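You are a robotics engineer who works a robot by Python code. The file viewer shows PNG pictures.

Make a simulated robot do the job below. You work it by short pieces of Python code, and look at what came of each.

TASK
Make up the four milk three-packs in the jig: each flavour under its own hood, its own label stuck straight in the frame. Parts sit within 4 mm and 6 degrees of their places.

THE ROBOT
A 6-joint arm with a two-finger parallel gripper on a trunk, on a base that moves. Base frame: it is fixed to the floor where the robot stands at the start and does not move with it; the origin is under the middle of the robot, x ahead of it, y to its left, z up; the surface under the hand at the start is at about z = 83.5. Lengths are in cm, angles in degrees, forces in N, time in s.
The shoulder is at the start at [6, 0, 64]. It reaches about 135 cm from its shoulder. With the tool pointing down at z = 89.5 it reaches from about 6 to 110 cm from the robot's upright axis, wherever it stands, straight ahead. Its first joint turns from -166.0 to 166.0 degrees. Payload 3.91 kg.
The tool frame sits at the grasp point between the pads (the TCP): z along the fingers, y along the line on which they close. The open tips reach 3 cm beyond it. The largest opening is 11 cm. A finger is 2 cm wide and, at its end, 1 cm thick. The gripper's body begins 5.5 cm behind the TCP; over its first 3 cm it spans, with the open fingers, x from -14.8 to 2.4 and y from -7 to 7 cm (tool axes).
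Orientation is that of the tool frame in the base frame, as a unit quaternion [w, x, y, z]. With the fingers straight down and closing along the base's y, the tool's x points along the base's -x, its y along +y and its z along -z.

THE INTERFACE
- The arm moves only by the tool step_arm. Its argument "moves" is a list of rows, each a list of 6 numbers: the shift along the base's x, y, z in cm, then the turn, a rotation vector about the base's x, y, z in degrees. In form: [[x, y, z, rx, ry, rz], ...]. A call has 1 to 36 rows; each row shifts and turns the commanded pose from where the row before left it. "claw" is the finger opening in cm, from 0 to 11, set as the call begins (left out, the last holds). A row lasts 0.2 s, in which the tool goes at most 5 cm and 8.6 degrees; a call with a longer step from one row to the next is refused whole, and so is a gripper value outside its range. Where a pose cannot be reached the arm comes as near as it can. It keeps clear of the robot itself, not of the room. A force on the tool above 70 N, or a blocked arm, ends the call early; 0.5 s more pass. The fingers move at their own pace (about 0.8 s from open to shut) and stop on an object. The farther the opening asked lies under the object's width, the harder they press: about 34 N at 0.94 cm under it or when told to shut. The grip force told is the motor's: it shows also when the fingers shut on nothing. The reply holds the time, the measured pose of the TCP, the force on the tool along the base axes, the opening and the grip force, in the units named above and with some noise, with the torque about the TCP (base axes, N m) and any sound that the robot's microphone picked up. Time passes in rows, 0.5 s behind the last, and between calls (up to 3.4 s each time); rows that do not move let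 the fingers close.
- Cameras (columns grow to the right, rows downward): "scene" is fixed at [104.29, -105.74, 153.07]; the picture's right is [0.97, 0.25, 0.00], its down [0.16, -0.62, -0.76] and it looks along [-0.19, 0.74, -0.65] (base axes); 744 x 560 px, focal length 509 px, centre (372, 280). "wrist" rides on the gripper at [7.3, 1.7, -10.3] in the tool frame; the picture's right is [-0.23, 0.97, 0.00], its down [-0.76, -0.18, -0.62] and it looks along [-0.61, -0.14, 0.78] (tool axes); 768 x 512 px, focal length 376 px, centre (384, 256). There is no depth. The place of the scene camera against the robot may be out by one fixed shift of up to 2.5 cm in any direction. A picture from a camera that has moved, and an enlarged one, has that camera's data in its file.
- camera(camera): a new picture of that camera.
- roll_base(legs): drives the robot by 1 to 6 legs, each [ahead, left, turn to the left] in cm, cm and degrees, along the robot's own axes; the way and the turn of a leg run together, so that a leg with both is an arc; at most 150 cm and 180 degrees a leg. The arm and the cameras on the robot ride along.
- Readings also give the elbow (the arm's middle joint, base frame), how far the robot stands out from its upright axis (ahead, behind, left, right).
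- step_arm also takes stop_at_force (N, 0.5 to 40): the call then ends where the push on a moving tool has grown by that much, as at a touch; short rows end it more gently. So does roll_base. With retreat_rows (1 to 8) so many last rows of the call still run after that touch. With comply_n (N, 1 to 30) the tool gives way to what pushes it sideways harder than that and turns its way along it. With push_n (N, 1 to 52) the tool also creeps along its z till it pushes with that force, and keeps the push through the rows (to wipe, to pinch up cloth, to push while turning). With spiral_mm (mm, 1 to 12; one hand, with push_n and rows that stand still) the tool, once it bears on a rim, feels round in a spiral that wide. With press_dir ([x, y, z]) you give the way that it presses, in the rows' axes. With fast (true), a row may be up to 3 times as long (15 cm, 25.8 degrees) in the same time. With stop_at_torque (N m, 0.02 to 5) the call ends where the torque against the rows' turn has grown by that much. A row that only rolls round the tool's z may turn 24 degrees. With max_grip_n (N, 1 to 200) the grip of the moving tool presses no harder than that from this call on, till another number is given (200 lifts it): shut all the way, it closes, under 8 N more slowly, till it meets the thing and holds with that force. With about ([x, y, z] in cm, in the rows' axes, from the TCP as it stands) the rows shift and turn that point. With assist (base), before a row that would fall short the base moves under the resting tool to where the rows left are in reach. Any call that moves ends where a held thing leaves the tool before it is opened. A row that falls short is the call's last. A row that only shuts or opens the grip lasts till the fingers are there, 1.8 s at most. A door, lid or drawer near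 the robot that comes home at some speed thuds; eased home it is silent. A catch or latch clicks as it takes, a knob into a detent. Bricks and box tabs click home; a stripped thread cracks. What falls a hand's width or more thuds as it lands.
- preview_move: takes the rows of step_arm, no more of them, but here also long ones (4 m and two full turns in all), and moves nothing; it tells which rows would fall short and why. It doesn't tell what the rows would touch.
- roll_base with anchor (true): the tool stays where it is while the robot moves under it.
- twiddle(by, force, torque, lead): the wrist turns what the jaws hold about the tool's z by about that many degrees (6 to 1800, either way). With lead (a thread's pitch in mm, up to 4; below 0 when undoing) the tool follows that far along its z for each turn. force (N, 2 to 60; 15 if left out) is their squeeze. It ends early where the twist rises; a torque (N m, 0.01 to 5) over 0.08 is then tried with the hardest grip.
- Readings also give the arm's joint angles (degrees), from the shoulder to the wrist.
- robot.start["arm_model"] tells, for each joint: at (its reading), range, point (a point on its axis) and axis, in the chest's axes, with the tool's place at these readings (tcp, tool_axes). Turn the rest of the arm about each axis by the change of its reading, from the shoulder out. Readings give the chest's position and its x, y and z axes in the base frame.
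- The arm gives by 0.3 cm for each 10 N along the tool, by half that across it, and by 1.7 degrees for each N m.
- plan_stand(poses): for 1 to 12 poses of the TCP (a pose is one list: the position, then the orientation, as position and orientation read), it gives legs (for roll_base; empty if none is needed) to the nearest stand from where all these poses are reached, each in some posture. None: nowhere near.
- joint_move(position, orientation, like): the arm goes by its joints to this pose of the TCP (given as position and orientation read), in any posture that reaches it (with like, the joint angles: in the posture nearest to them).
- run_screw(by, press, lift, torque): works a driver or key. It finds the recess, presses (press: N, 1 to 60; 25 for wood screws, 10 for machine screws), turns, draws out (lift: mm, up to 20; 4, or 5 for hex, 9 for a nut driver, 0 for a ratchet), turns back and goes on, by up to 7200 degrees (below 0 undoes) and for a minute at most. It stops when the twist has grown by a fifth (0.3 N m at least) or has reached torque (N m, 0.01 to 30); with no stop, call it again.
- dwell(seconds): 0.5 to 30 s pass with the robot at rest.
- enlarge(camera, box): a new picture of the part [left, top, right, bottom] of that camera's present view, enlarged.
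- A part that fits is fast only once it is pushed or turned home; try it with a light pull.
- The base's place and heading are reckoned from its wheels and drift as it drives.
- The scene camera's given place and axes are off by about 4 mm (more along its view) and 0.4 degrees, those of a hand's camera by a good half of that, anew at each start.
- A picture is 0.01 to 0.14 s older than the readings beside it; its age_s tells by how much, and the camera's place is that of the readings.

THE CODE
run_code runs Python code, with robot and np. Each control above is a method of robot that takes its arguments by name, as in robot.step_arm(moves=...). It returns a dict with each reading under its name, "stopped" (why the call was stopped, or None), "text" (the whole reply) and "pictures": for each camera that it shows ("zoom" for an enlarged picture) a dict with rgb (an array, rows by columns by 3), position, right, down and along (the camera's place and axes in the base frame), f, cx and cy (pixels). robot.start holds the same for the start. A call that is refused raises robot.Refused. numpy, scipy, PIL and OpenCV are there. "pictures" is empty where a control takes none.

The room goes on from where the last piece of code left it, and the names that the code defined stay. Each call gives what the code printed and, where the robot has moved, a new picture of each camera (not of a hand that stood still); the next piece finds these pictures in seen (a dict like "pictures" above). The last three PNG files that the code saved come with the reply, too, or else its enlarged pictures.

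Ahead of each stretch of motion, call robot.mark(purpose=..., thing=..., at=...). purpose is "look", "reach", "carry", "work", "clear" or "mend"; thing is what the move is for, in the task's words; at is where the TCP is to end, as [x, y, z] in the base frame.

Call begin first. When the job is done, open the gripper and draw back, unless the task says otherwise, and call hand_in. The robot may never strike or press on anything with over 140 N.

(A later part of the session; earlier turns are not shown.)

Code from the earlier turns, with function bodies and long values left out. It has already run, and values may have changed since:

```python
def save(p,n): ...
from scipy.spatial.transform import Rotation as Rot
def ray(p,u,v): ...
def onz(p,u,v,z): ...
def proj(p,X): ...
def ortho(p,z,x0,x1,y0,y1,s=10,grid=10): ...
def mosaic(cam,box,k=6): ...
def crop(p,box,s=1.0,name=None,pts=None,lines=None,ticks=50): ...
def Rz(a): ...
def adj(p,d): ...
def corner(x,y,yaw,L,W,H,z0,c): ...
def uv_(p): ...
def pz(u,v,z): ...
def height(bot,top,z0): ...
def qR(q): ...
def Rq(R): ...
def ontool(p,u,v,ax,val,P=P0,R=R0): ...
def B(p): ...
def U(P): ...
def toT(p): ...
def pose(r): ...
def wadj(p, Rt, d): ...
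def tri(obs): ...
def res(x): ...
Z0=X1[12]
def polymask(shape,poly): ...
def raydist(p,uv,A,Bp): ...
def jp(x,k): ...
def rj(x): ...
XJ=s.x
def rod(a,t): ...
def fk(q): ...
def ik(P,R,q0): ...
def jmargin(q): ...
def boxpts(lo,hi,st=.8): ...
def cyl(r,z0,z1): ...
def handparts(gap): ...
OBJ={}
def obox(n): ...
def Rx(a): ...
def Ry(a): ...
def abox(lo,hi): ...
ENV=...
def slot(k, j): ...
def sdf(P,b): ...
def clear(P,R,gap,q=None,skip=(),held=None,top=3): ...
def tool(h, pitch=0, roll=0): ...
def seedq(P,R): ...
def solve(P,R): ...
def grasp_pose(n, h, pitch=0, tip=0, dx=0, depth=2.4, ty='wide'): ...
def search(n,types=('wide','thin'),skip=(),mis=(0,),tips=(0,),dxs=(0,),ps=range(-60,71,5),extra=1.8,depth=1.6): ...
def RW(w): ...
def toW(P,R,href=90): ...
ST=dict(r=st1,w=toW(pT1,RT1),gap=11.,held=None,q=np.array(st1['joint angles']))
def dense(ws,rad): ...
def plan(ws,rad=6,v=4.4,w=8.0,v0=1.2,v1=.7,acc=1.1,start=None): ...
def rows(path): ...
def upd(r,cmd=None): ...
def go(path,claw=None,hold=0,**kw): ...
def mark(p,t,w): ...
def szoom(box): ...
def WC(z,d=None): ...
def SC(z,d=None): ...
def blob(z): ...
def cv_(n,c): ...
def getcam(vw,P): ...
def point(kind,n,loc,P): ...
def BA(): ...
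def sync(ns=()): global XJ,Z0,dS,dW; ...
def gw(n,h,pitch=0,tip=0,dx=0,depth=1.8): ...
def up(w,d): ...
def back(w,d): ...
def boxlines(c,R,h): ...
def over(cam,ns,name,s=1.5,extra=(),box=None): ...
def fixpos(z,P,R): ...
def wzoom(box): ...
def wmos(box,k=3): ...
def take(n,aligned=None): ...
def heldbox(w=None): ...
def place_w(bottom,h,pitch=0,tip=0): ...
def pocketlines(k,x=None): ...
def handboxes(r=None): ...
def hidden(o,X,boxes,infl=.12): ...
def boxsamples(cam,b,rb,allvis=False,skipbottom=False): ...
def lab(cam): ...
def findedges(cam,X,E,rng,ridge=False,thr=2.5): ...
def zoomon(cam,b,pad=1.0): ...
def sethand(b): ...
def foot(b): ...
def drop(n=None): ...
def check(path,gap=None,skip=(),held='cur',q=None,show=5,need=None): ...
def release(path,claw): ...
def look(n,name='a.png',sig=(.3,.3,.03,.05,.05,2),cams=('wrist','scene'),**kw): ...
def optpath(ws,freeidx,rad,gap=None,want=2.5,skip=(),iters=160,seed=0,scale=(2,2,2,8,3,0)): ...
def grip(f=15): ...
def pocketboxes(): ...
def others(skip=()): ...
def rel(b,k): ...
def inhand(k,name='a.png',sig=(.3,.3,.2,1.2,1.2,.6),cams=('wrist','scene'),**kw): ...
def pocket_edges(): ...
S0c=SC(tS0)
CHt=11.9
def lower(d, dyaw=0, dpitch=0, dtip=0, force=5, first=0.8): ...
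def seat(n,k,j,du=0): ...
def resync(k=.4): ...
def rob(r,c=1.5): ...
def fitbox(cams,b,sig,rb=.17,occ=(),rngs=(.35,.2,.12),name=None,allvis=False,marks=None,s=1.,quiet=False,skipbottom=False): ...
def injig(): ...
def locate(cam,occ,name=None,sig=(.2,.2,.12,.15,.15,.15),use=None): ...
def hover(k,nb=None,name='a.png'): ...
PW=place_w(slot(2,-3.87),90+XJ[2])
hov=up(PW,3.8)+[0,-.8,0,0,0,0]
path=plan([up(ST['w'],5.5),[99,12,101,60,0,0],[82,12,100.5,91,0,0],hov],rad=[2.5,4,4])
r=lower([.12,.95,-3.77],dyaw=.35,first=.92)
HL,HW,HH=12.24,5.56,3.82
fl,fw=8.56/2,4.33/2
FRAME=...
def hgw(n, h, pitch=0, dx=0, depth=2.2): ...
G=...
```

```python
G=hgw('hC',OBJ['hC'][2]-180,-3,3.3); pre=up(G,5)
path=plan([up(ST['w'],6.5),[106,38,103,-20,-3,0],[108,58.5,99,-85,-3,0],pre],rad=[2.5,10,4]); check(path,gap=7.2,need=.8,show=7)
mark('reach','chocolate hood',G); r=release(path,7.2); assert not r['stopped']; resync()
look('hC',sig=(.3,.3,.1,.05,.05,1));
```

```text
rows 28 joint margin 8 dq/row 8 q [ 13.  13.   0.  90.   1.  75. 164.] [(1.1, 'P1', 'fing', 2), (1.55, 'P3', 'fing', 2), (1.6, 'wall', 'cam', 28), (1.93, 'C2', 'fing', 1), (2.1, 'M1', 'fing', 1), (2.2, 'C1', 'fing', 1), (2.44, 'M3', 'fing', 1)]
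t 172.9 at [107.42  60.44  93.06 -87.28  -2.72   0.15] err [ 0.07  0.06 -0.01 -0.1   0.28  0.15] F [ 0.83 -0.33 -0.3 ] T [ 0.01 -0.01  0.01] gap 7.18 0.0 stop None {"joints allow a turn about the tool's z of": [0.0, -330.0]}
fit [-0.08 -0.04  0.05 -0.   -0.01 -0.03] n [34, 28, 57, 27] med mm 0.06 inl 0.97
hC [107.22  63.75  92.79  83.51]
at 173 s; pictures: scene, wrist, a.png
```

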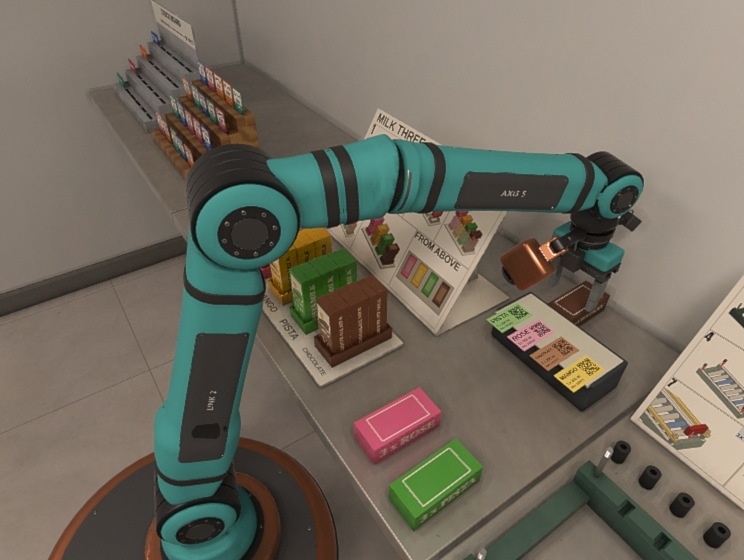

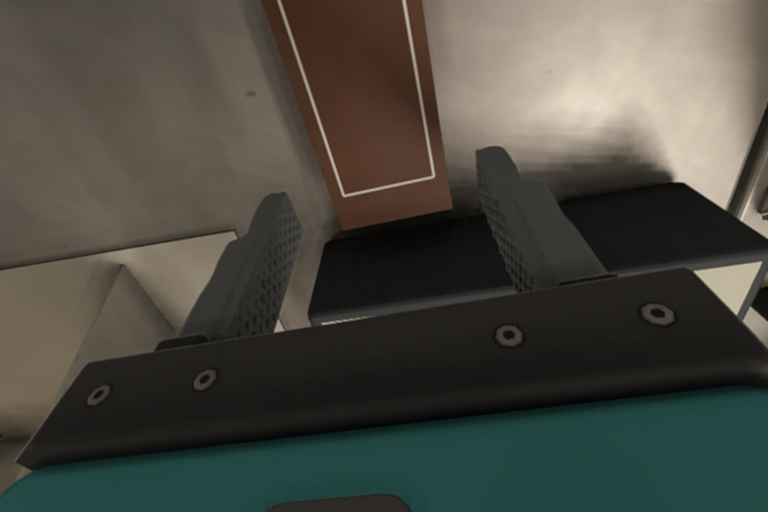

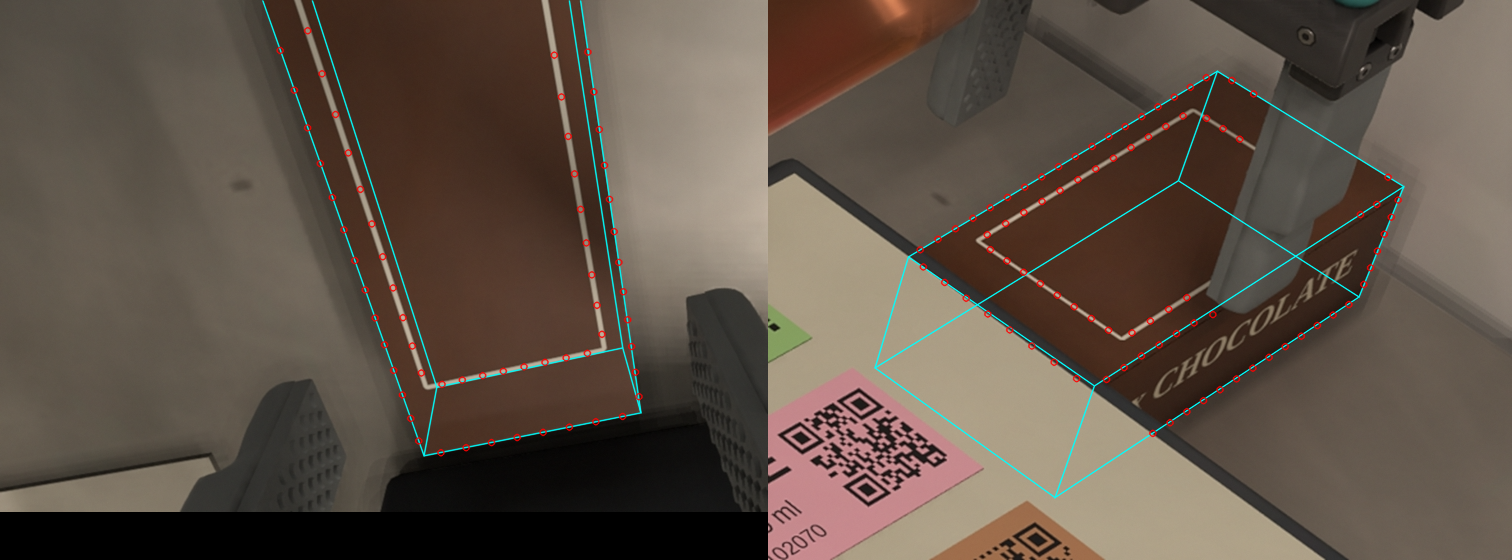

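```python
ROWS={0:('R1','R3','R2'),1:('M1','M3','M2'),2:('P1','P3','P2'),3:('C2','C1','C3')}
def rowfit(k,cams,name=None,sig=(.15,.15,.02,.1,.1,.7)):
    for n in ROWS[k]:
        try:
            b=fitbox(cams,obox(n),sig,occ=handboxes()+others((n,))+([heldbox()] if ST['held'] is not None else []),quiet=True,rngs=(.25,.12),name=name); print(n,*rel(b,k)[1:],'was',rel(obox(n),k)[1])
        except Exception as e: print(n,'not seen')
Sr=adj(SC(szoom([280,245,404,365])),[-.06,.05,0,0,0,0]); rowfit(3,[Sr]); rowfit(2,[Sr]); over(Sr,ROWS[3]+ROWS[2],'a.png',s=1.5)
OBJ['hC'][3]=Z0
G=hgw('hC',OBJ['hC'][2]-180,-3,3.3)
path=plan([G],v=2.2); check(path,skip=('hC','table'),need=1.2); r=go(path); assert not r['stopped']; resync()
r=grip(12); resync()
```

```text
C2 [ 0.01 -3.8  11.9 ] -0.06792084356889205 was [-0.   -3.88 11.9 ]
C1 [-0.07 -0.06 11.9 ] -0.12057977598212943 was [-0.   -0.06 11.9 ]
C3 [ 0.03  3.78 11.9 ] -0.1003136862848848 was [ 0.    3.88 11.9 ]
P1 [-0.04 -3.86 11.9 ] -0.014992746751836705 was [-0.   -3.88 11.9 ]
P3 [-0.12 -0.07 11.9 ] -0.02296217159015157 was [ 0.   -0.07 11.9 ]
P2 [-0.02  3.73 11.9 ] -0.20578265582071253 was [-0.    3.76 11.9 ]
rows 4 joint margin 8 dq/row 2 q [ 13.  13.   0.  94.   1.  70. 164.] [(1.57, 'wall', 'cam', 1), (1.88, 'disp', 'copper', 4), (3.74, 'board', 'fore', 4), (11.07, 'C2', 'upper', 4), (13.19, 'pk3', 'upper', 4)]
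t 174.2 at [107.2   60.31  87.9  -87.33  -2.72   0.15] err [-0.19  0.01 -0.17 -0.12  0.28  0.15] F [0.16 0.28 0.5 ] T [ 0.03  0.03 -0.03] gap 7.18 0.0 stop None {"joints allow a turn about the tool's z of": [0.0, -330.0]}
t 175.7 at [107.33  60.34  88.04 -87.17  -2.61  -0.16] err [ 0.02  0.04  0.04  0.09  0.28 -0.21] F [-0.19 -0.84  0.9 ] T [ 0.08 -0.   -0.02] gap 5.53 10.2 stop None {'mean force': [-0.25, -0.05, 0.16], "joints allow a turn about the tool's z of": [0.0, -330.0]}
at 176 s; pictures: scene, wrist, a.png
```

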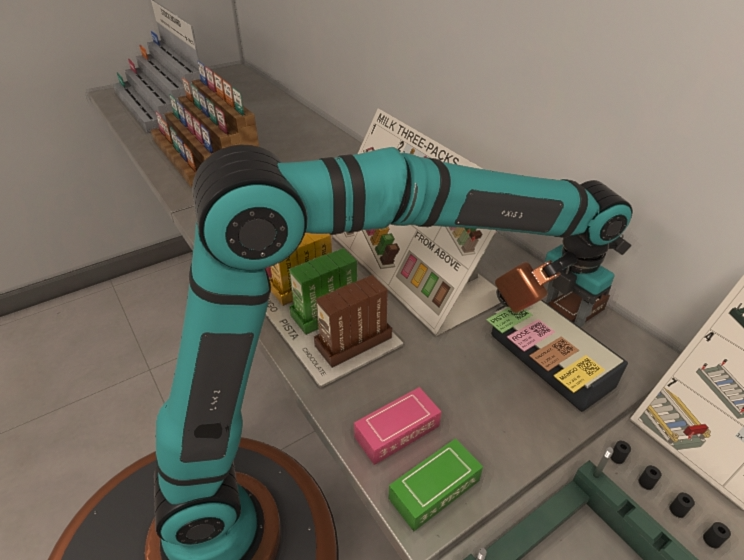

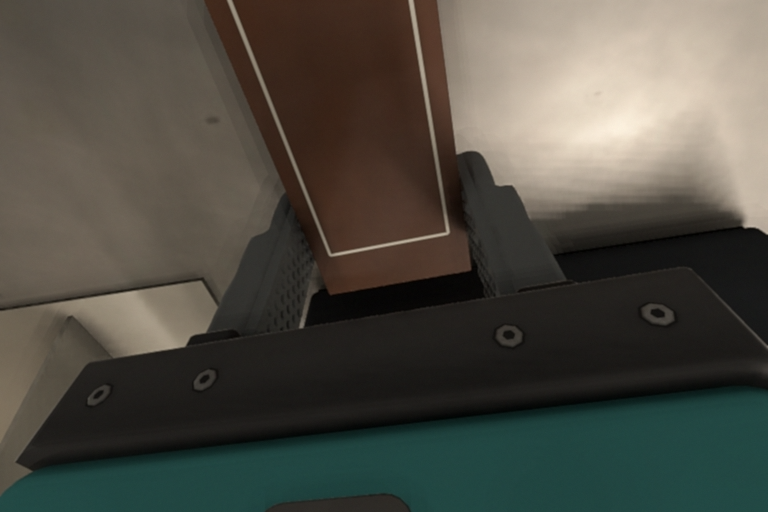

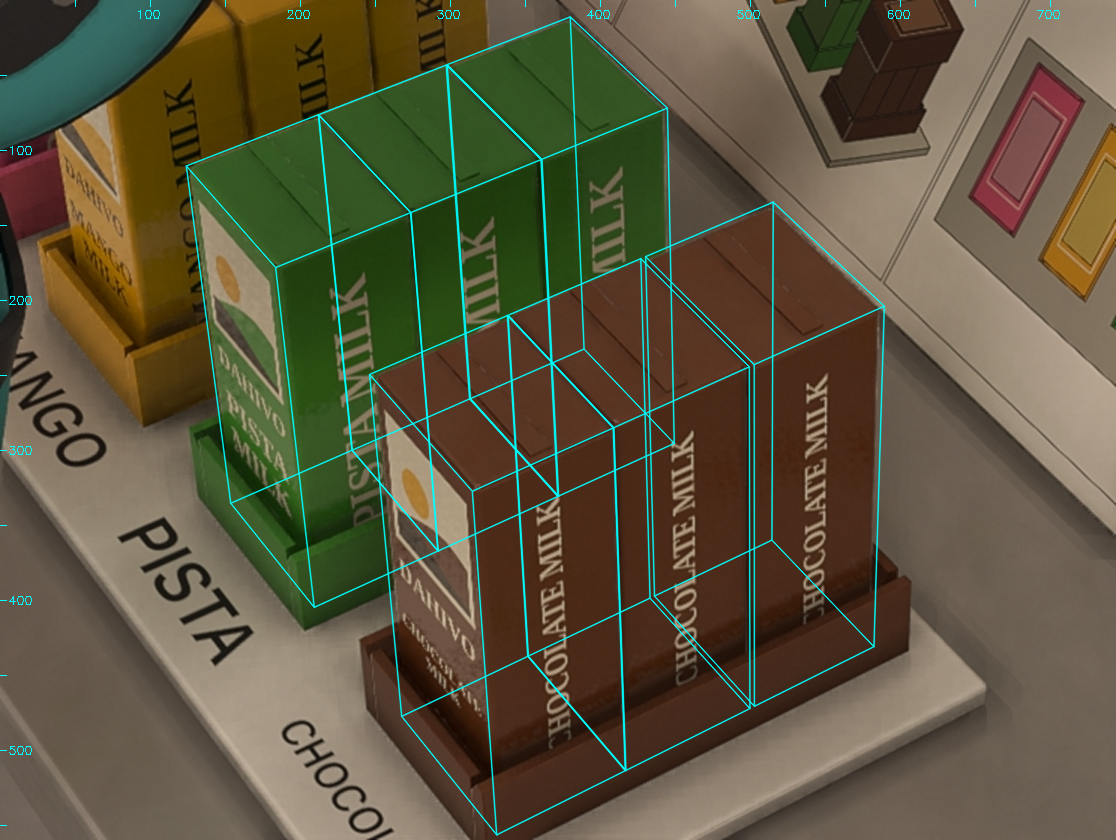

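```python
for n,k,j,du in (('C2',3,-3.8,0),('C1',3,0,-.05),('C3',3,3.8,0),('P1',2,-3.86,-.04),('P3',2,-.07,-.08),('P2',2,3.73,-.02)): seat(n,k,j,du)
HK=dict(rb=.01,allvis=True,marks=FRAME)
take('hC'); inhand(3,name='b.png',sig=(.3,.3,.15,.3,.5,.3),**HK); print(ST['hc'])
TOP=XJ[8]+CHt
def hood_w(k,j,du,h,lift):
    w=np.r_[0,0,0,h,ST['w'][4],0.]
    for it in range(3):   # level the hood
        b=heldbox(w); nz=b[1][:,2]; w[4]+=np.degrees(nz@Rz(h)[:,0]); w[5]+=np.degrees(nz@Rz(h)[:,1])
        w[3]-=(np.degrees(np.arctan2(b[1][1,0],b[1][0,0]))-XJ[2])%180-90
    t=slot(k,j)+Rz(XJ[2])@[du,0,0]; t[2]=TOP+lift; w[:3]+=t-foot(heldbox(w)); return w
hov=hood_w(3,0,0,90+XJ[2],1.1); print(hov,heldbox(hov)[1][:,2])
path=plan([ST['w']+[.5,-.8,10,0,0,0],[110,44,104,-50,-3,0],[99,29,105,60,-3,0],up(hov,2.5),hov],rad=[3,8,6,1.5]); check(path,skip=('table',),show=7)
```

```text
in hand [3.28 0.   2.83]
fit [ 0.06 -0.04  0.03 -0.09 -0.02 -0.06] n [25, 29, 26, 13] med mm 0.06 inl 0.96
held foot, top, yaw in pocket axes [17.22 40.08 -0.73] [17.22 40.09  3.09] 1.6828822243544153
[3.34 0.04 2.8 ]
[ 90.7   26.87 101.76  91.14  -2.75  -0.09] [-0. -0.  1.]
rows 28 joint margin 8 dq/row 9 q [ -0. -21.   0. 114.  -0.  89.  -1.] [(1.1, 'C1', 'held', 28), (1.1, 'C2', 'held', 28), (1.1, 'C3', 'held', 28), (1.13, 'disp', 'held', 3), (1.34, 'board', 'held', 10), (1.57, 'wall', 'held', 1), (4.28, 'P2', 'fing', 28)]
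at 176 s; pictures: b.png
```

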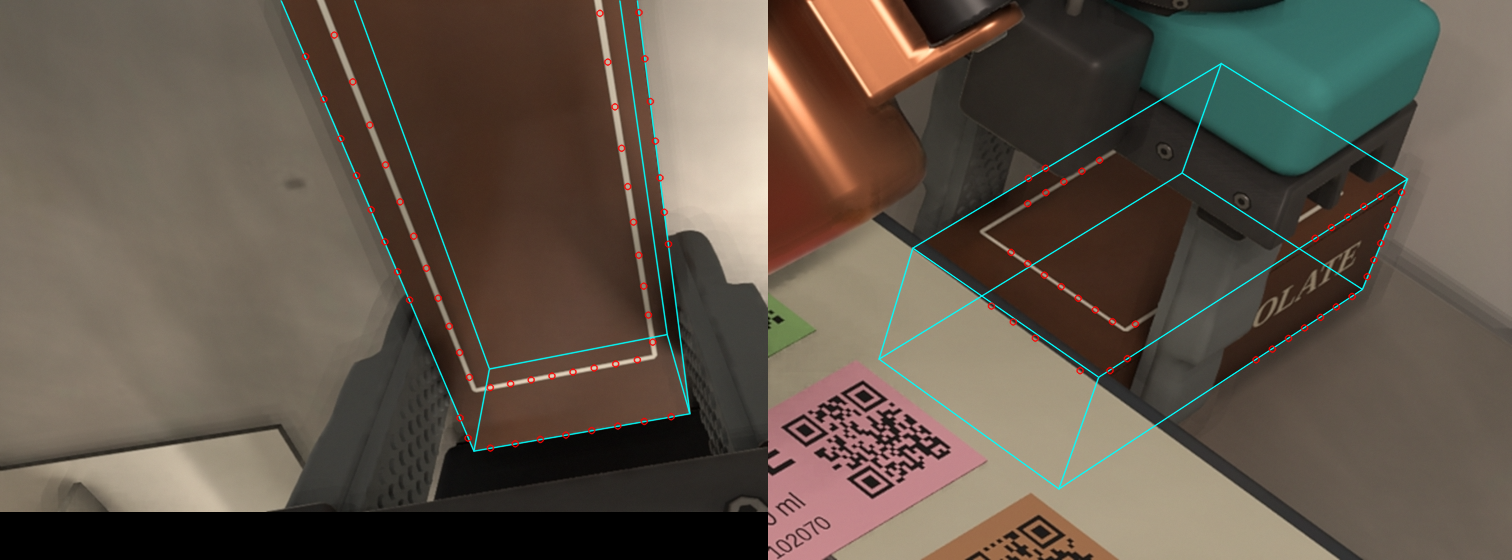

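```python
def hhover(k,name='a.png'):
    hb=heldbox(); Wm=WC(wzoom([60,0,740,340])); d=locate(Wm,handboxes()+[hb]); Wc=adj(Wm,d)
    Sm=zoomon('scene',(hb[0]-[0,0,2],hb[1],hb[2]+[0,0,2]),1.5); Sc=adj(Sm,[-.06,.05,0,0,0,0]); oc=handboxes()+others()
    b=fitbox([Wm],hb,(.2,.04,.1,.2,.6,.25),occ=oc,quiet=True,**HK); sethand(b); Rd=Rot.from_rotvec(np.radians(d[3:])).as_matrix()
    bw=(Wc['position']+Rd@(b[0]-Wm['position']),Rd@b[1],b[2])
    def show(t,b): f,tp,y=rel(b,k); print(t,'foot',f-[0,0,CHt],'yaw %.2f'%y,'lean u,v deg',np.degrees((tp-f)[:2]/HH))
    show('wrist',bw); show('scene',fitbox([Sc],bw,(.2,.2,.03,.2,.4,.4),occ=oc,quiet=True,**HK))
    bb=fitbox([Wc,Sc],bw,(.2,.2,.15,.3,.6,.5),occ=oc,name=name,**HK); show('both ',bb); rowfit(k,[Sc]); return bb
path=plan([ST['w']+[.3,-.3,10.5,0,0,0],[111.5,43,104,-55,-3,0],[100,28,105,60,-3,0],up(hov,2.5),hov],rad=[3,8,6,1.5]); check(path,skip=('table',),show=7,need=1.)
mark('carry','chocolate hood',up(hov,-4.7)); r=go(path); resync(); b=hhover(3)
```

```text
rows 29 joint margin 8 dq/row 10 q [ -0. -21.   0. 114.  -0.  89.  -1.] [(1.1, 'C1', 'held', 29), (1.1, 'C2', 'held', 29), (1.1, 'C3', 'held', 29), (1.53, 'wall', 'held', 1), (1.55, 'disp', 'held', 3), (2.9, 'board', 'held', 10), (4.28, 'P2', 'fing', 29)]
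t 182.2 at [ 90.67  26.84 101.81  91.19  -3.02  -0.26] err [-0.03 -0.02  0.05  0.04 -0.26 -0.17] F [ 0.69 -0.32 -0.5 ] T [-0.03  0.01  0.  ] gap 5.53 10.1 stop None {"joints allow a turn about the tool's z of": [170.0, -170.0]}
locate [-0.1  -0.05  0.09 -0.01  0.04  0.05] 49 med mm 0.18
wrist foot [-0.1  -0.11  1.24] yaw 0.04 lean u,v deg [-0.13  0.53]
scene foot [-0.03 -0.17  1.28] yaw -0.03 lean u,v deg [-0.03  0.3 ]
fit [ 0.02  0.   -0.02 -0.09  0.4  -0.07] n [25, 28, 74, 34] med mm 0.19 inl 0.92
both  foot [-0.1  -0.12  1.22] yaw -0.02 lean u,v deg [-0.03  0.13]
C2 [ 0.06 -3.69 11.9 ] -0.059058847062736675 was [ 0.  -3.8 11.9]
C1 not seen
C3 [-0.01  3.78 11.9 ] -0.005020209800960629 was [ 0.   3.8 11.9]
at 182 s; pictures: scene, wrist, a.png
```

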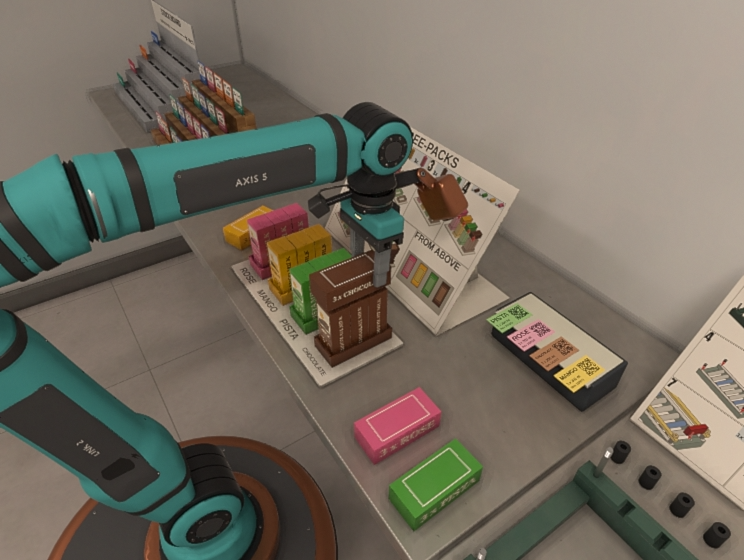

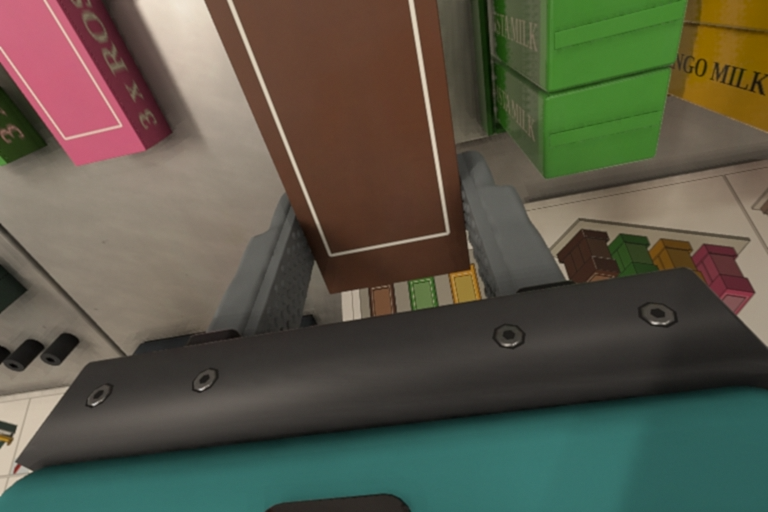

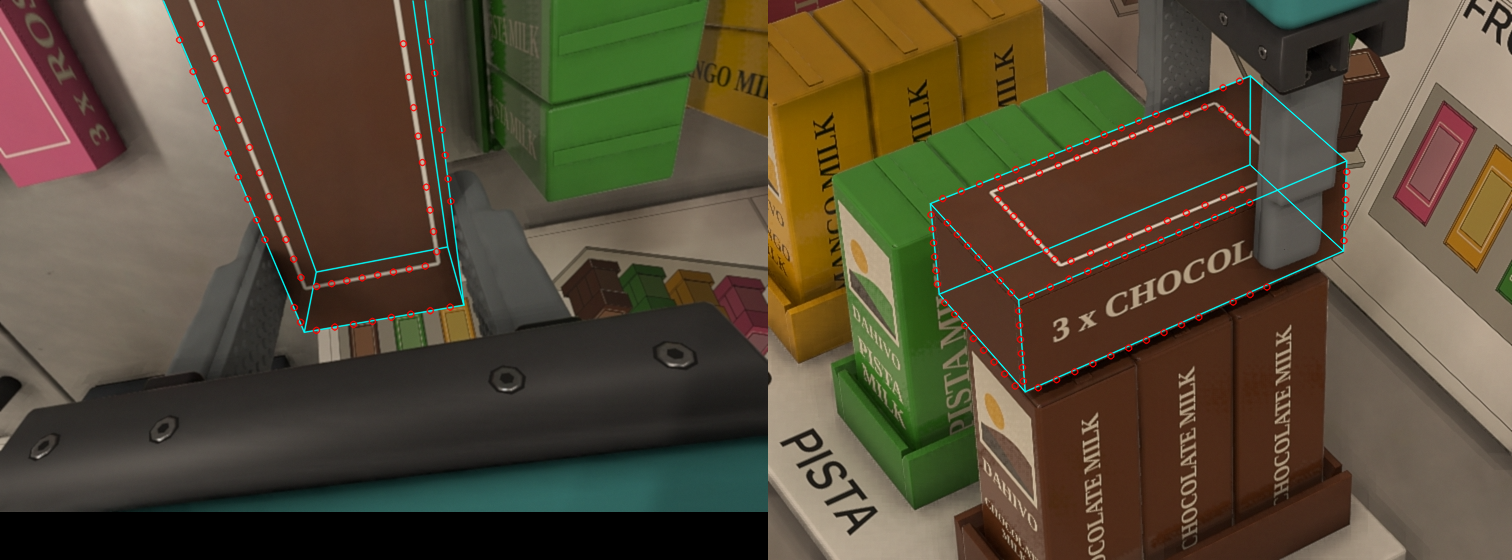

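```python
def hlower(d,dyaw=0,dpitch=0,dtip=0,force=4):
    d=Rz(XJ[2])@np.array(d,float); w0=ST['w']; w1=w0+np.r_[d,dyaw,dpitch,dtip]
    f0=foot(heldbox(w0)); w1[:3]+=f0+d-foot(heldbox(w1))
    mid=w1.copy(); mid[2]=w0[2]-.5
    r=go(plan([mid,w1],rad=.3,v=1.,v0=.4,v1=.3),stop_at_force=force); print('left to go',w1[:3]-ST['m'][:3]); return r
r=hlower([.07,.14,-4.95],dpitch=.2); resync(1 if r['stopped'] else .4)
Sm=adj(SC(szoom([290,245,414,365])),[-.06,.05,0,0,0,0]); b=fitbox([Sm],heldbox(),(.1,.1,.3,.3,.6,.5),occ=handboxes(),name='a.png',s=1.4,**HK); print(rel(b,3))
```

```text
t 184.9 at [90.77 26.94 97.18 91.04 -2.91 -0.31] err None F [-0.8  -0.31  0.9 ] T [ 0.02  0.01 -0.01] gap 5.53 10.8 stop stopped in row 6: the force on the tool changed by as much as was asked; the commanded pose now lies on the row's line, as far along as the tool got {"joints allow a turn about the tool's z of": [170.0, -170.0], 'stopped in row 6': "the force on the tool changed by as much as was asked; the commanded pose now lies on the row's line, as far along as the tool got"}
left to go [-0.02  0.05 -0.34]
fit [ 0.14  0.06  0.28 -0.08  0.19  0.14] n [66, 34] med mm 0.16 inl 0.95
(array([ 0.17, -0.09,  8.7 ]), array([ 0.16, -0.08, 12.52]), np.float64(-0.010578499257235308))
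at 185 s; pictures: scene, wrist, a.png
```

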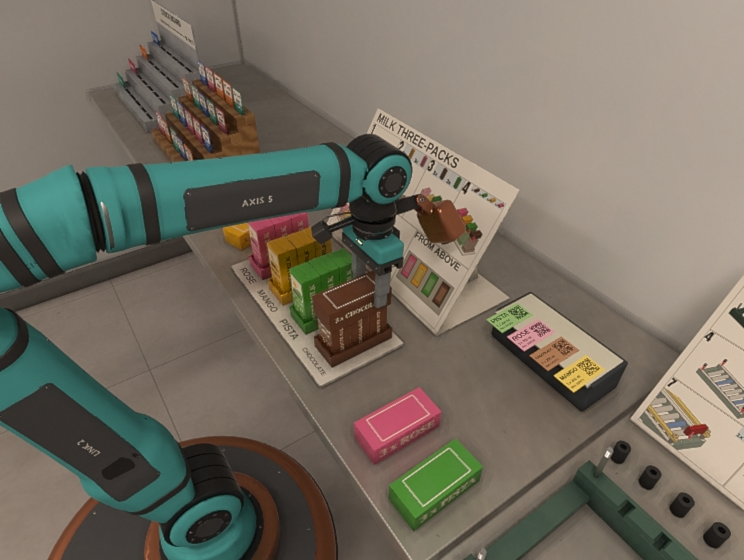

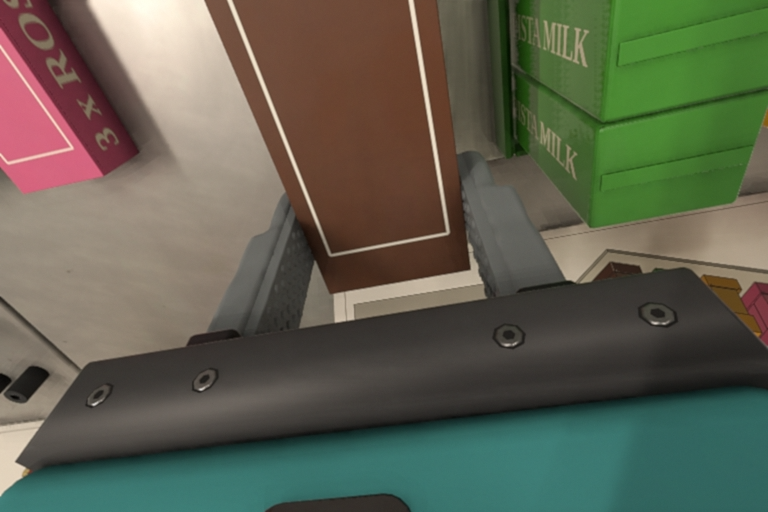

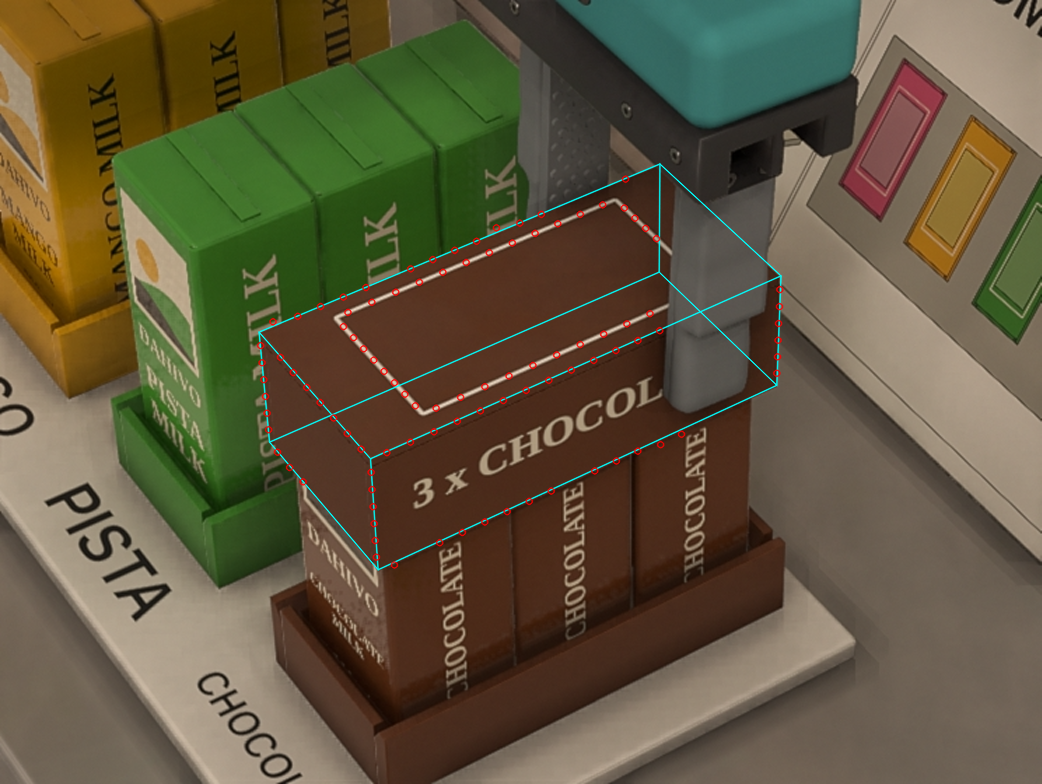

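```python
def hseat(n,k,z=8.45,j=0,du=0):
    s_=slot(k,j)+Rz(XJ[2])@[du,0,0]; OBJ[n]=[s_[0],s_[1],XJ[2]+90,s_[2]+z]; ST['held']=None
hseat('hC',3)
G=hgw('hP',OBJ['hP'][2],0,-1)
path=plan([up(ST['w'],5.5),[112,20,101,93,0,0],up(G,6),G],rad=[2,8,3],v1=.5); check(path,gap=7.2,need=.5,show=7)
mark('reach','pista hood',G); r=release(path,7.2); assert not r['stopped']; resync()
r=grip(12); resync(); assert 5.4<r['finger_gap']<5.7
take('hP'); inhand(2,name='b.png',sig=(.3,.3,.15,.3,.5,.3),**HK); print(ST['hc'])
hov=hood_w(2,-.06,0,90+XJ[2],1.1); print(hov)
path=plan([up(ST['w'],8),[104,20,104,92,0,0],up(hov,2.8),hov],rad=[3,8,1.5]); check(path,skip=('table',),show=7)
```

```text
rows 14 joint margin 22 dq/row 7 q [ 47. -16.   0. 125.   0.  71. -50.] [(0.7, 'hC', 'fing', 1), (0.82, 'hP', 'fing', 13), (1.08, 'C3', 'fing', 1), (1.14, 'C1', 'fing', 1), (1.39, 'table', 'fing', 14), (2.31, 'strutR', 'copper', 1), (2.41, 'P2', 'fing', 1)]
t 189.0 at [120.65  17.63  88.15  93.18   0.2    0.16] err [-0.11  0.1   0.07  0.15  0.2   0.16] F [-0.61  0.53  0.4 ] T [-0.02 -0.01 -0.02] gap 7.24 0.1 stop None {"joints allow a turn about the tool's z of": [220.0, -120.0]}
t 190.6 at [120.67  17.61  88.14  93.29   0.15   0.31] err [-0.05  0.04  0.03  0.19  0.07  0.25] F [1.37 0.42 0.4 ] T [ 0.01 -0.02  0.01] gap 5.55 9.8 stop None {'mean force': [-0.06, -0.04, 0.12], "joints allow a turn about the tool's z of": [220.0, -120.0]}
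in hand [-0.91  0.    2.77]
fit [-0.04 -0.01  0.11 -0.24  0.18 -0.2 ] n [25, 20, 42, 17] med mm 0.08 inl 0.92
held foot, top, yaw in pocket axes [39.29 -5.48 -0.64] [39.3  -5.47  3.18] 1.9963443634090368
[-0.88 -0.01  2.66]
[ 81.25  22.26 101.78  91.29   0.29   0.24]
rows 15 joint margin 22 dq/row 8 q [-16. -25.   0. 117.   0.  88.  15.] [(1.1, 'P1', 'held', 15), (1.1, 'P2', 'held', 15), (1.1, 'P3', 'held', 15), (2.85, 'nstuff', 'rail', 1), (3.13, 'hC', 'held', 9), (3.5, 'C3', 'held', 9), (3.51, 'C1', 'held', 9)]
at 191 s; pictures: scene, wrist, b.png
```

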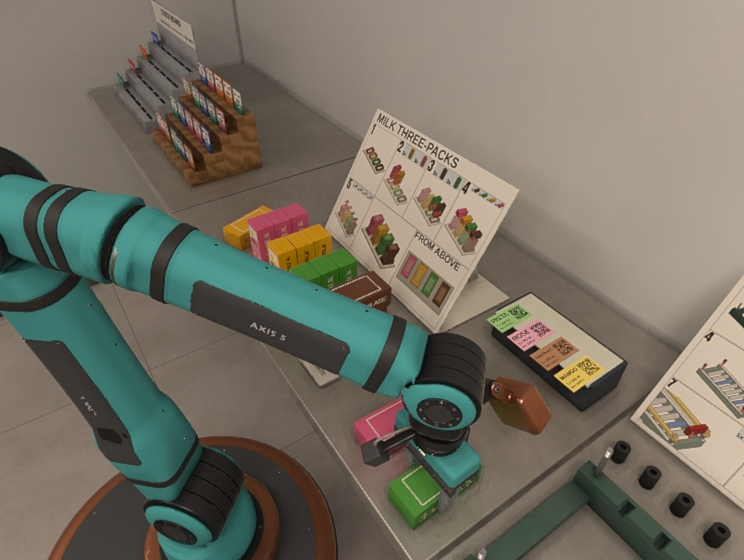

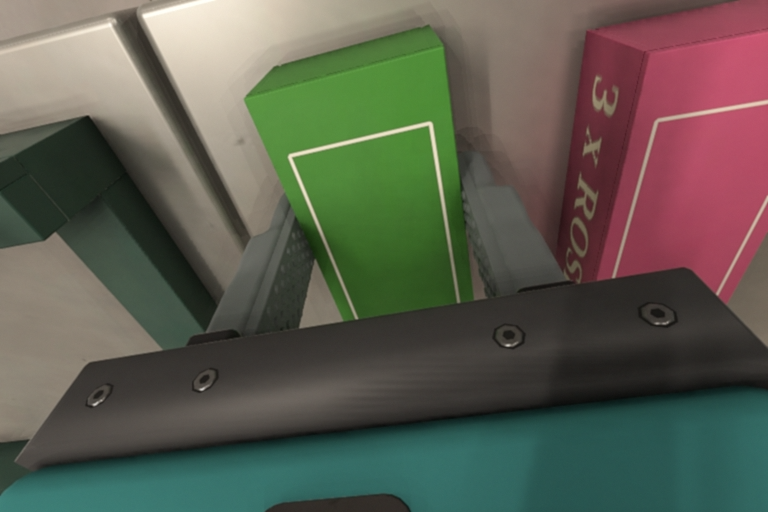

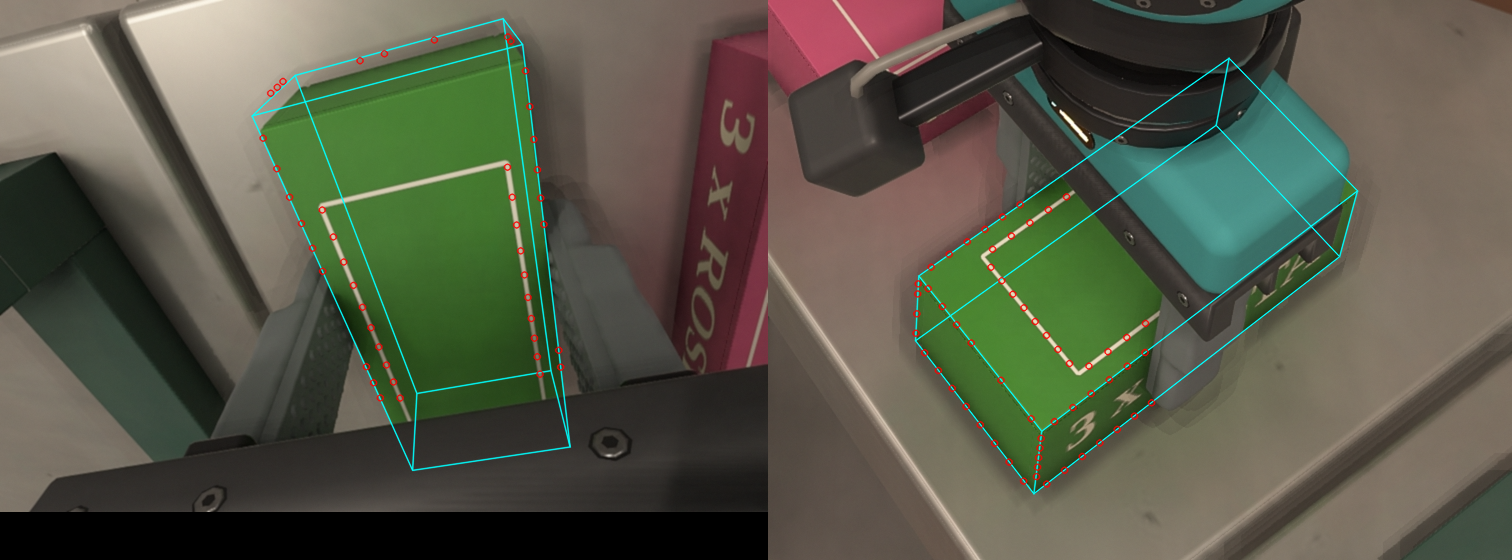

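```python
inhand(2,name='b.png',cams=('wrist',),sig=(.5,.3,.15,.2,.3,.3),rngs=(.6,.3,.12),**HK); print(ST['hc'])
hov=hood_w(2,-.06,0,90+XJ[2],1.1); print(hov)
path=plan([up(ST['w'],8),[104,20,104,92,0,0],up(hov,2.8),hov],rad=[3,8,1.5]); check(path,skip=('table',),show=7,need=1.)
mark('carry','pista hood',up(hov,-4.6)); r=go(path); resync(); b=hhover(2)
```

```text
fit [ 0.3   0.   -0.01  0.08 -0.07 -0.02] n [43, 26] med mm 0.06 inl 1.00
held foot, top, yaw in pocket axes [39.28 -5.17 -0.65] [39.29 -5.17  3.17] 1.9774558502827517
[-1.18 -0.01  2.67]
[ 81.25  21.97 101.79  91.31   0.22   0.16]
rows 15 joint margin 22 dq/row 8 q [-16. -25.   0. 117.   0.  88.  15.] [(1.1, 'P1', 'held', 15), (1.1, 'P2', 'held', 15), (1.1, 'P3', 'held', 15), (2.85, 'nstuff', 'rail', 1), (3.13, 'hC', 'held', 9), (3.5, 'C3', 'held', 9), (3.51, 'C1', 'held', 9)]
t 194.0 at [ 81.3   21.91 101.82  91.44   0.41   0.06] err [ 0.05 -0.06  0.03  0.13  0.19 -0.09] F [0.51 0.19 0.2 ] T [-0.03 -0.01 -0.02] gap 5.55 8.9 stop None {"joints allow a turn about the tool's z of": [150.0, -180.0]}
locate [-0.26 -0.03  0.07 -0.08 -0.01  0.  ] 112 med mm 0.16
wrist foot [-0.19 -0.16  1.19] yaw 0.16 lean u,v deg [-0.1  -0.02]
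scene foot [-0.06 -0.19  1.23] yaw 0.04 lean u,v deg [-0.   -0.12]
fit [ 0.02 -0.01 -0.05  0.08 -0.11 -0.13] n [46, 26, 68, 28] med mm 0.18 inl 0.93
both  foot [-0.18 -0.14  1.15] yaw 0.02 lean u,v deg [-0.01 -0.13]
P1 [-0.04 -3.85 11.9 ] -0.002926587617345433 was [-0.04 -3.86 11.9 ]
P3 not seen
P2 [-0.05  3.73 11.9 ] 0.012735758231031014 was [-0.02  3.73 11.9 ]
at 194 s; pictures: scene, wrist, b.png, a.png
```

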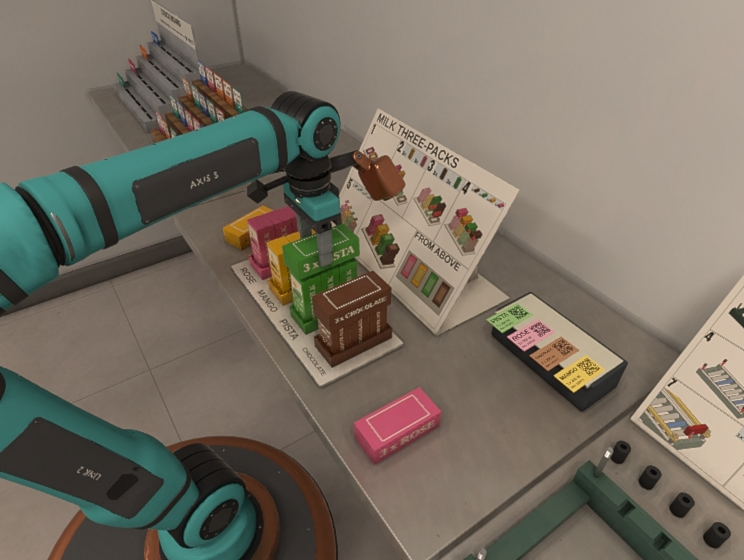

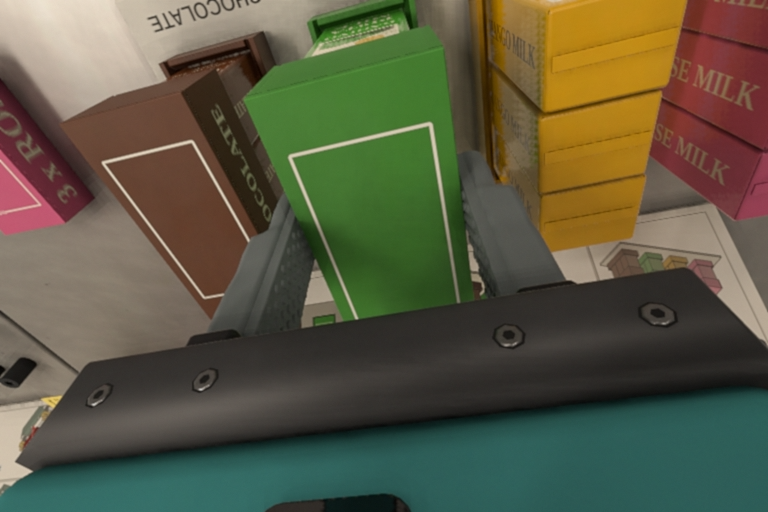

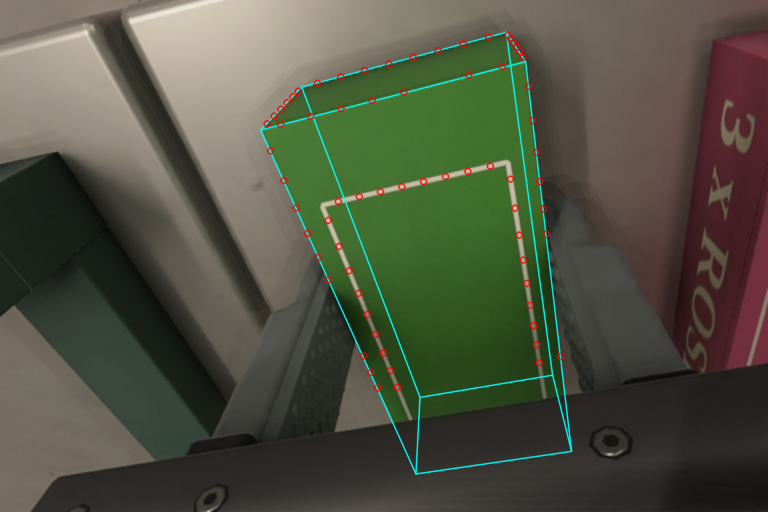

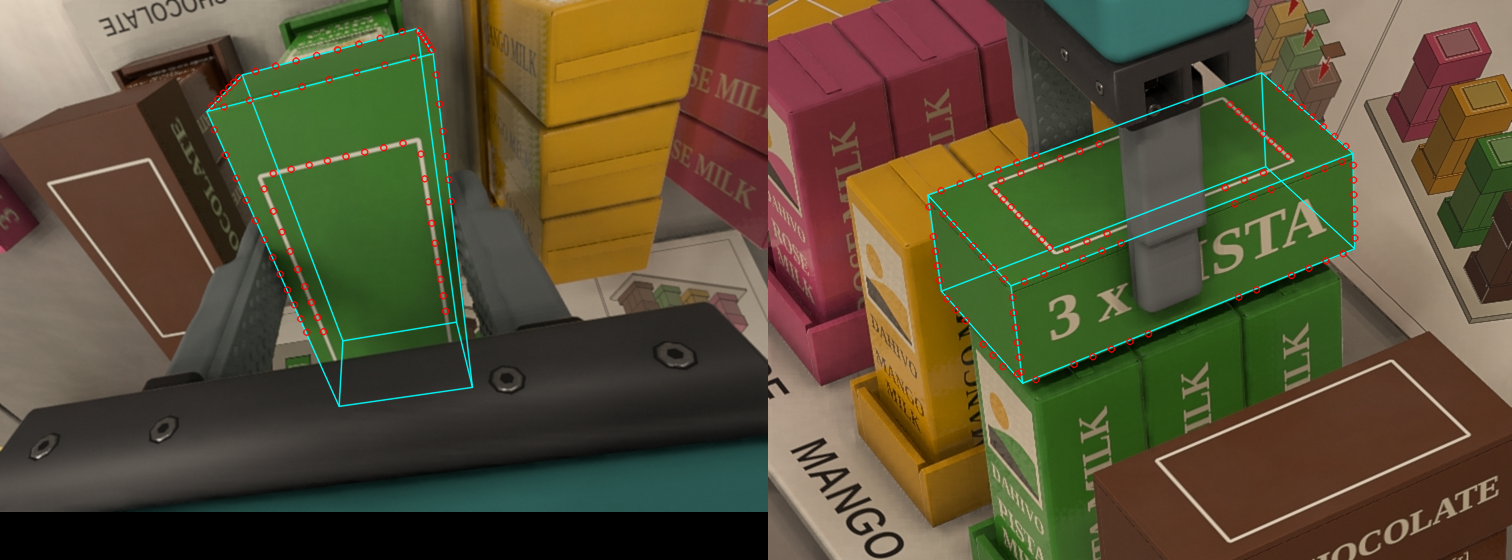

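```python
Sm=adj(SC(szoom([290,245,414,365])),[-.06,.05,0,0,0,0]); Wm=WC(wzoom([40,0,420,330])); Wm=adj(Wm,[-.26,-.03,.07,-.08,0,0])
b=fitbox([Sm,Wm],obox('hC'),(.2,.2,.3,.5,.5,.5),occ=handboxes()+[heldbox()],**HK); print('choc hood',rel(b,3))
r=hlower([.11,.09,-4.85]); resync(1 if r['stopped'] else .4)
```

```text
fit [-0.01 -0.    0.06  0.11  0.04 -0.11] n [84, 40, 51, 27] med mm 0.11 inl 0.97
choc hood (array([-0.  , -0.01,  8.51]), array([ 0.  , -0.01, 12.33]), np.float64(-0.11484366586273609))
t 196.8 at [81.37 21.89 97.29 91.39  0.35  0.22] err None F [ 0.01  0.14 -0.2 ] T [-0.01  0.01 -0.01] gap 5.55 9.3 stop stopped in row 6: the force on the tool changed by as much as was asked; the commanded pose now lies on the row's line, as far along as the tool got {"joints allow a turn about the tool's z of": [150.0, -180.0], 'stopped in row 6': "the force on the tool changed by as much as was asked; the commanded pose now lies on the row's line, as far along as the tool got"}
left to go [ 0.02  0.15 -0.34]
at 197 s; pictures: scene, wrist, 296_zoom.png, 297_zoom.png
```

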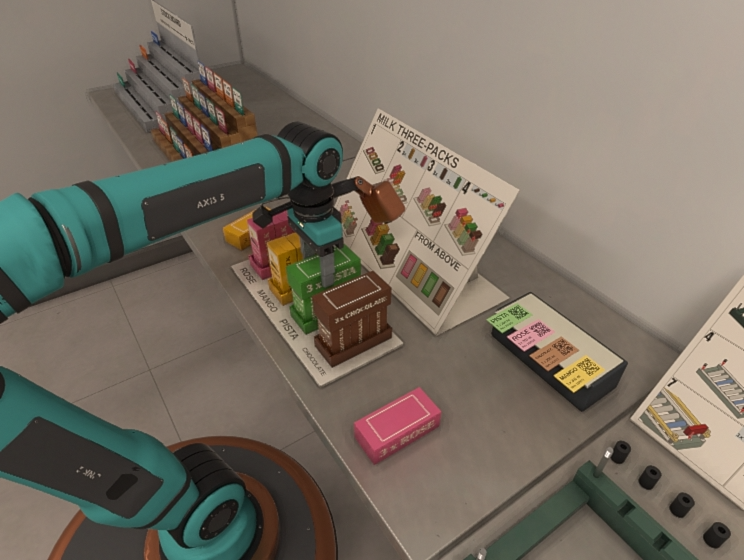

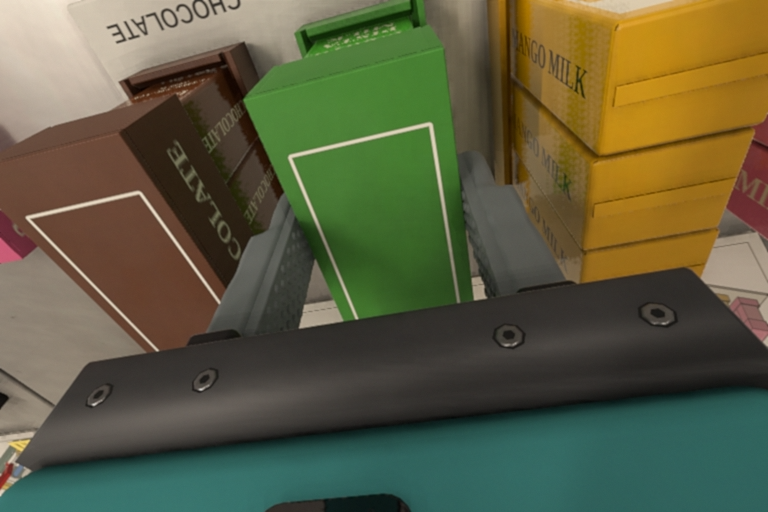

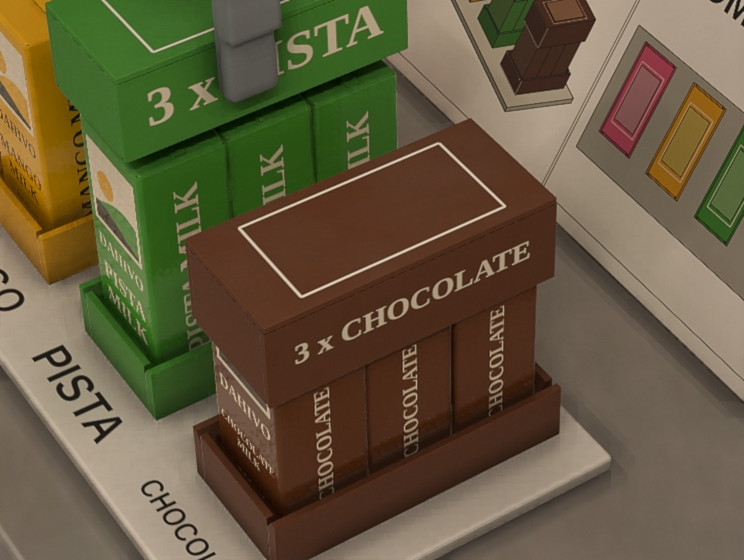

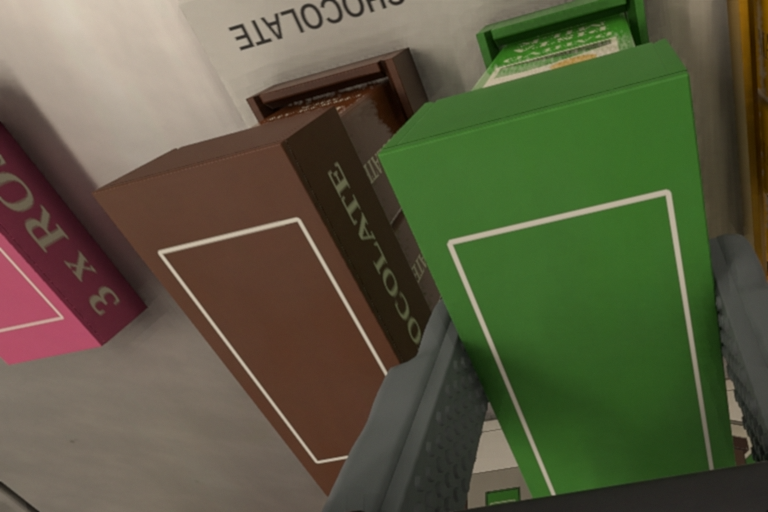

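```python
def hoodz(n,k,b0):
    Sm=adj(zoomon('scene',b0,2),[-.06,.05,0,0,0,0]); b=fitbox([Sm],b0,(.2,.001,.4,.3,.5,.5),occ=handboxes()+others((n,)+ROWS[k]),quiet=True,**HK); print(rel(b,k)); return b
hb=heldbox(); s_=slot(2,-.06); b0=(np.array([s_[0]-.05,s_[1],s_[2]+8.5+HH/2]),Rz(XJ[2]+90),hb[2]); hoodz('hP',2,b0)
mark('work','pista hood',up(ST['w'],-.3))
r=robot.step_arm(moves=[[0,0,-.15,0,0,0]]*2+[[0]*6]*2); upd(r,up(ST['w'],-.3)); print(r['text'].split('\n')[-3:])
hoodz('hP',2,b0); z=wzoom([520,50,768,290]); crop(z,[0,0,768,512],1.2,'a.png');
```

```text
(array([-0.06, -0.01,  8.48]), array([-0.04, -0.03, 12.3 ]), np.float64(0.1196187924679748))
t 197.7 at [81.42 21.9  97.28 91.39  0.25  0.26] err [ 0.06  0.01  0.29 -0.   -0.1   0.05] F [1.49 1.48 7.9 ] T [-0.1  -0.01  0.  ] gap 5.55 9.5 stop None {'mean force': [1.79, -0.71, 7.36], "joints allow a turn about the tool's z of": [150.0, -180.0]}
['stands out: [53.6, 30.5, 30.5, 30.5]', 'chest position: [60.57, -68.59, 63.87]', 'chest axes: [[0.6708, 0.7416, -0.0007], [-0.7416, 0.6708, 0.0002], [0.0006, 0.0004, 1.0]]']
(array([-0.06,  0.04,  8.43]), array([-0.04,  0.02, 12.25]), np.float64(0.1272110258682062))
at 198 s; pictures: scene, wrist, a.png
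```

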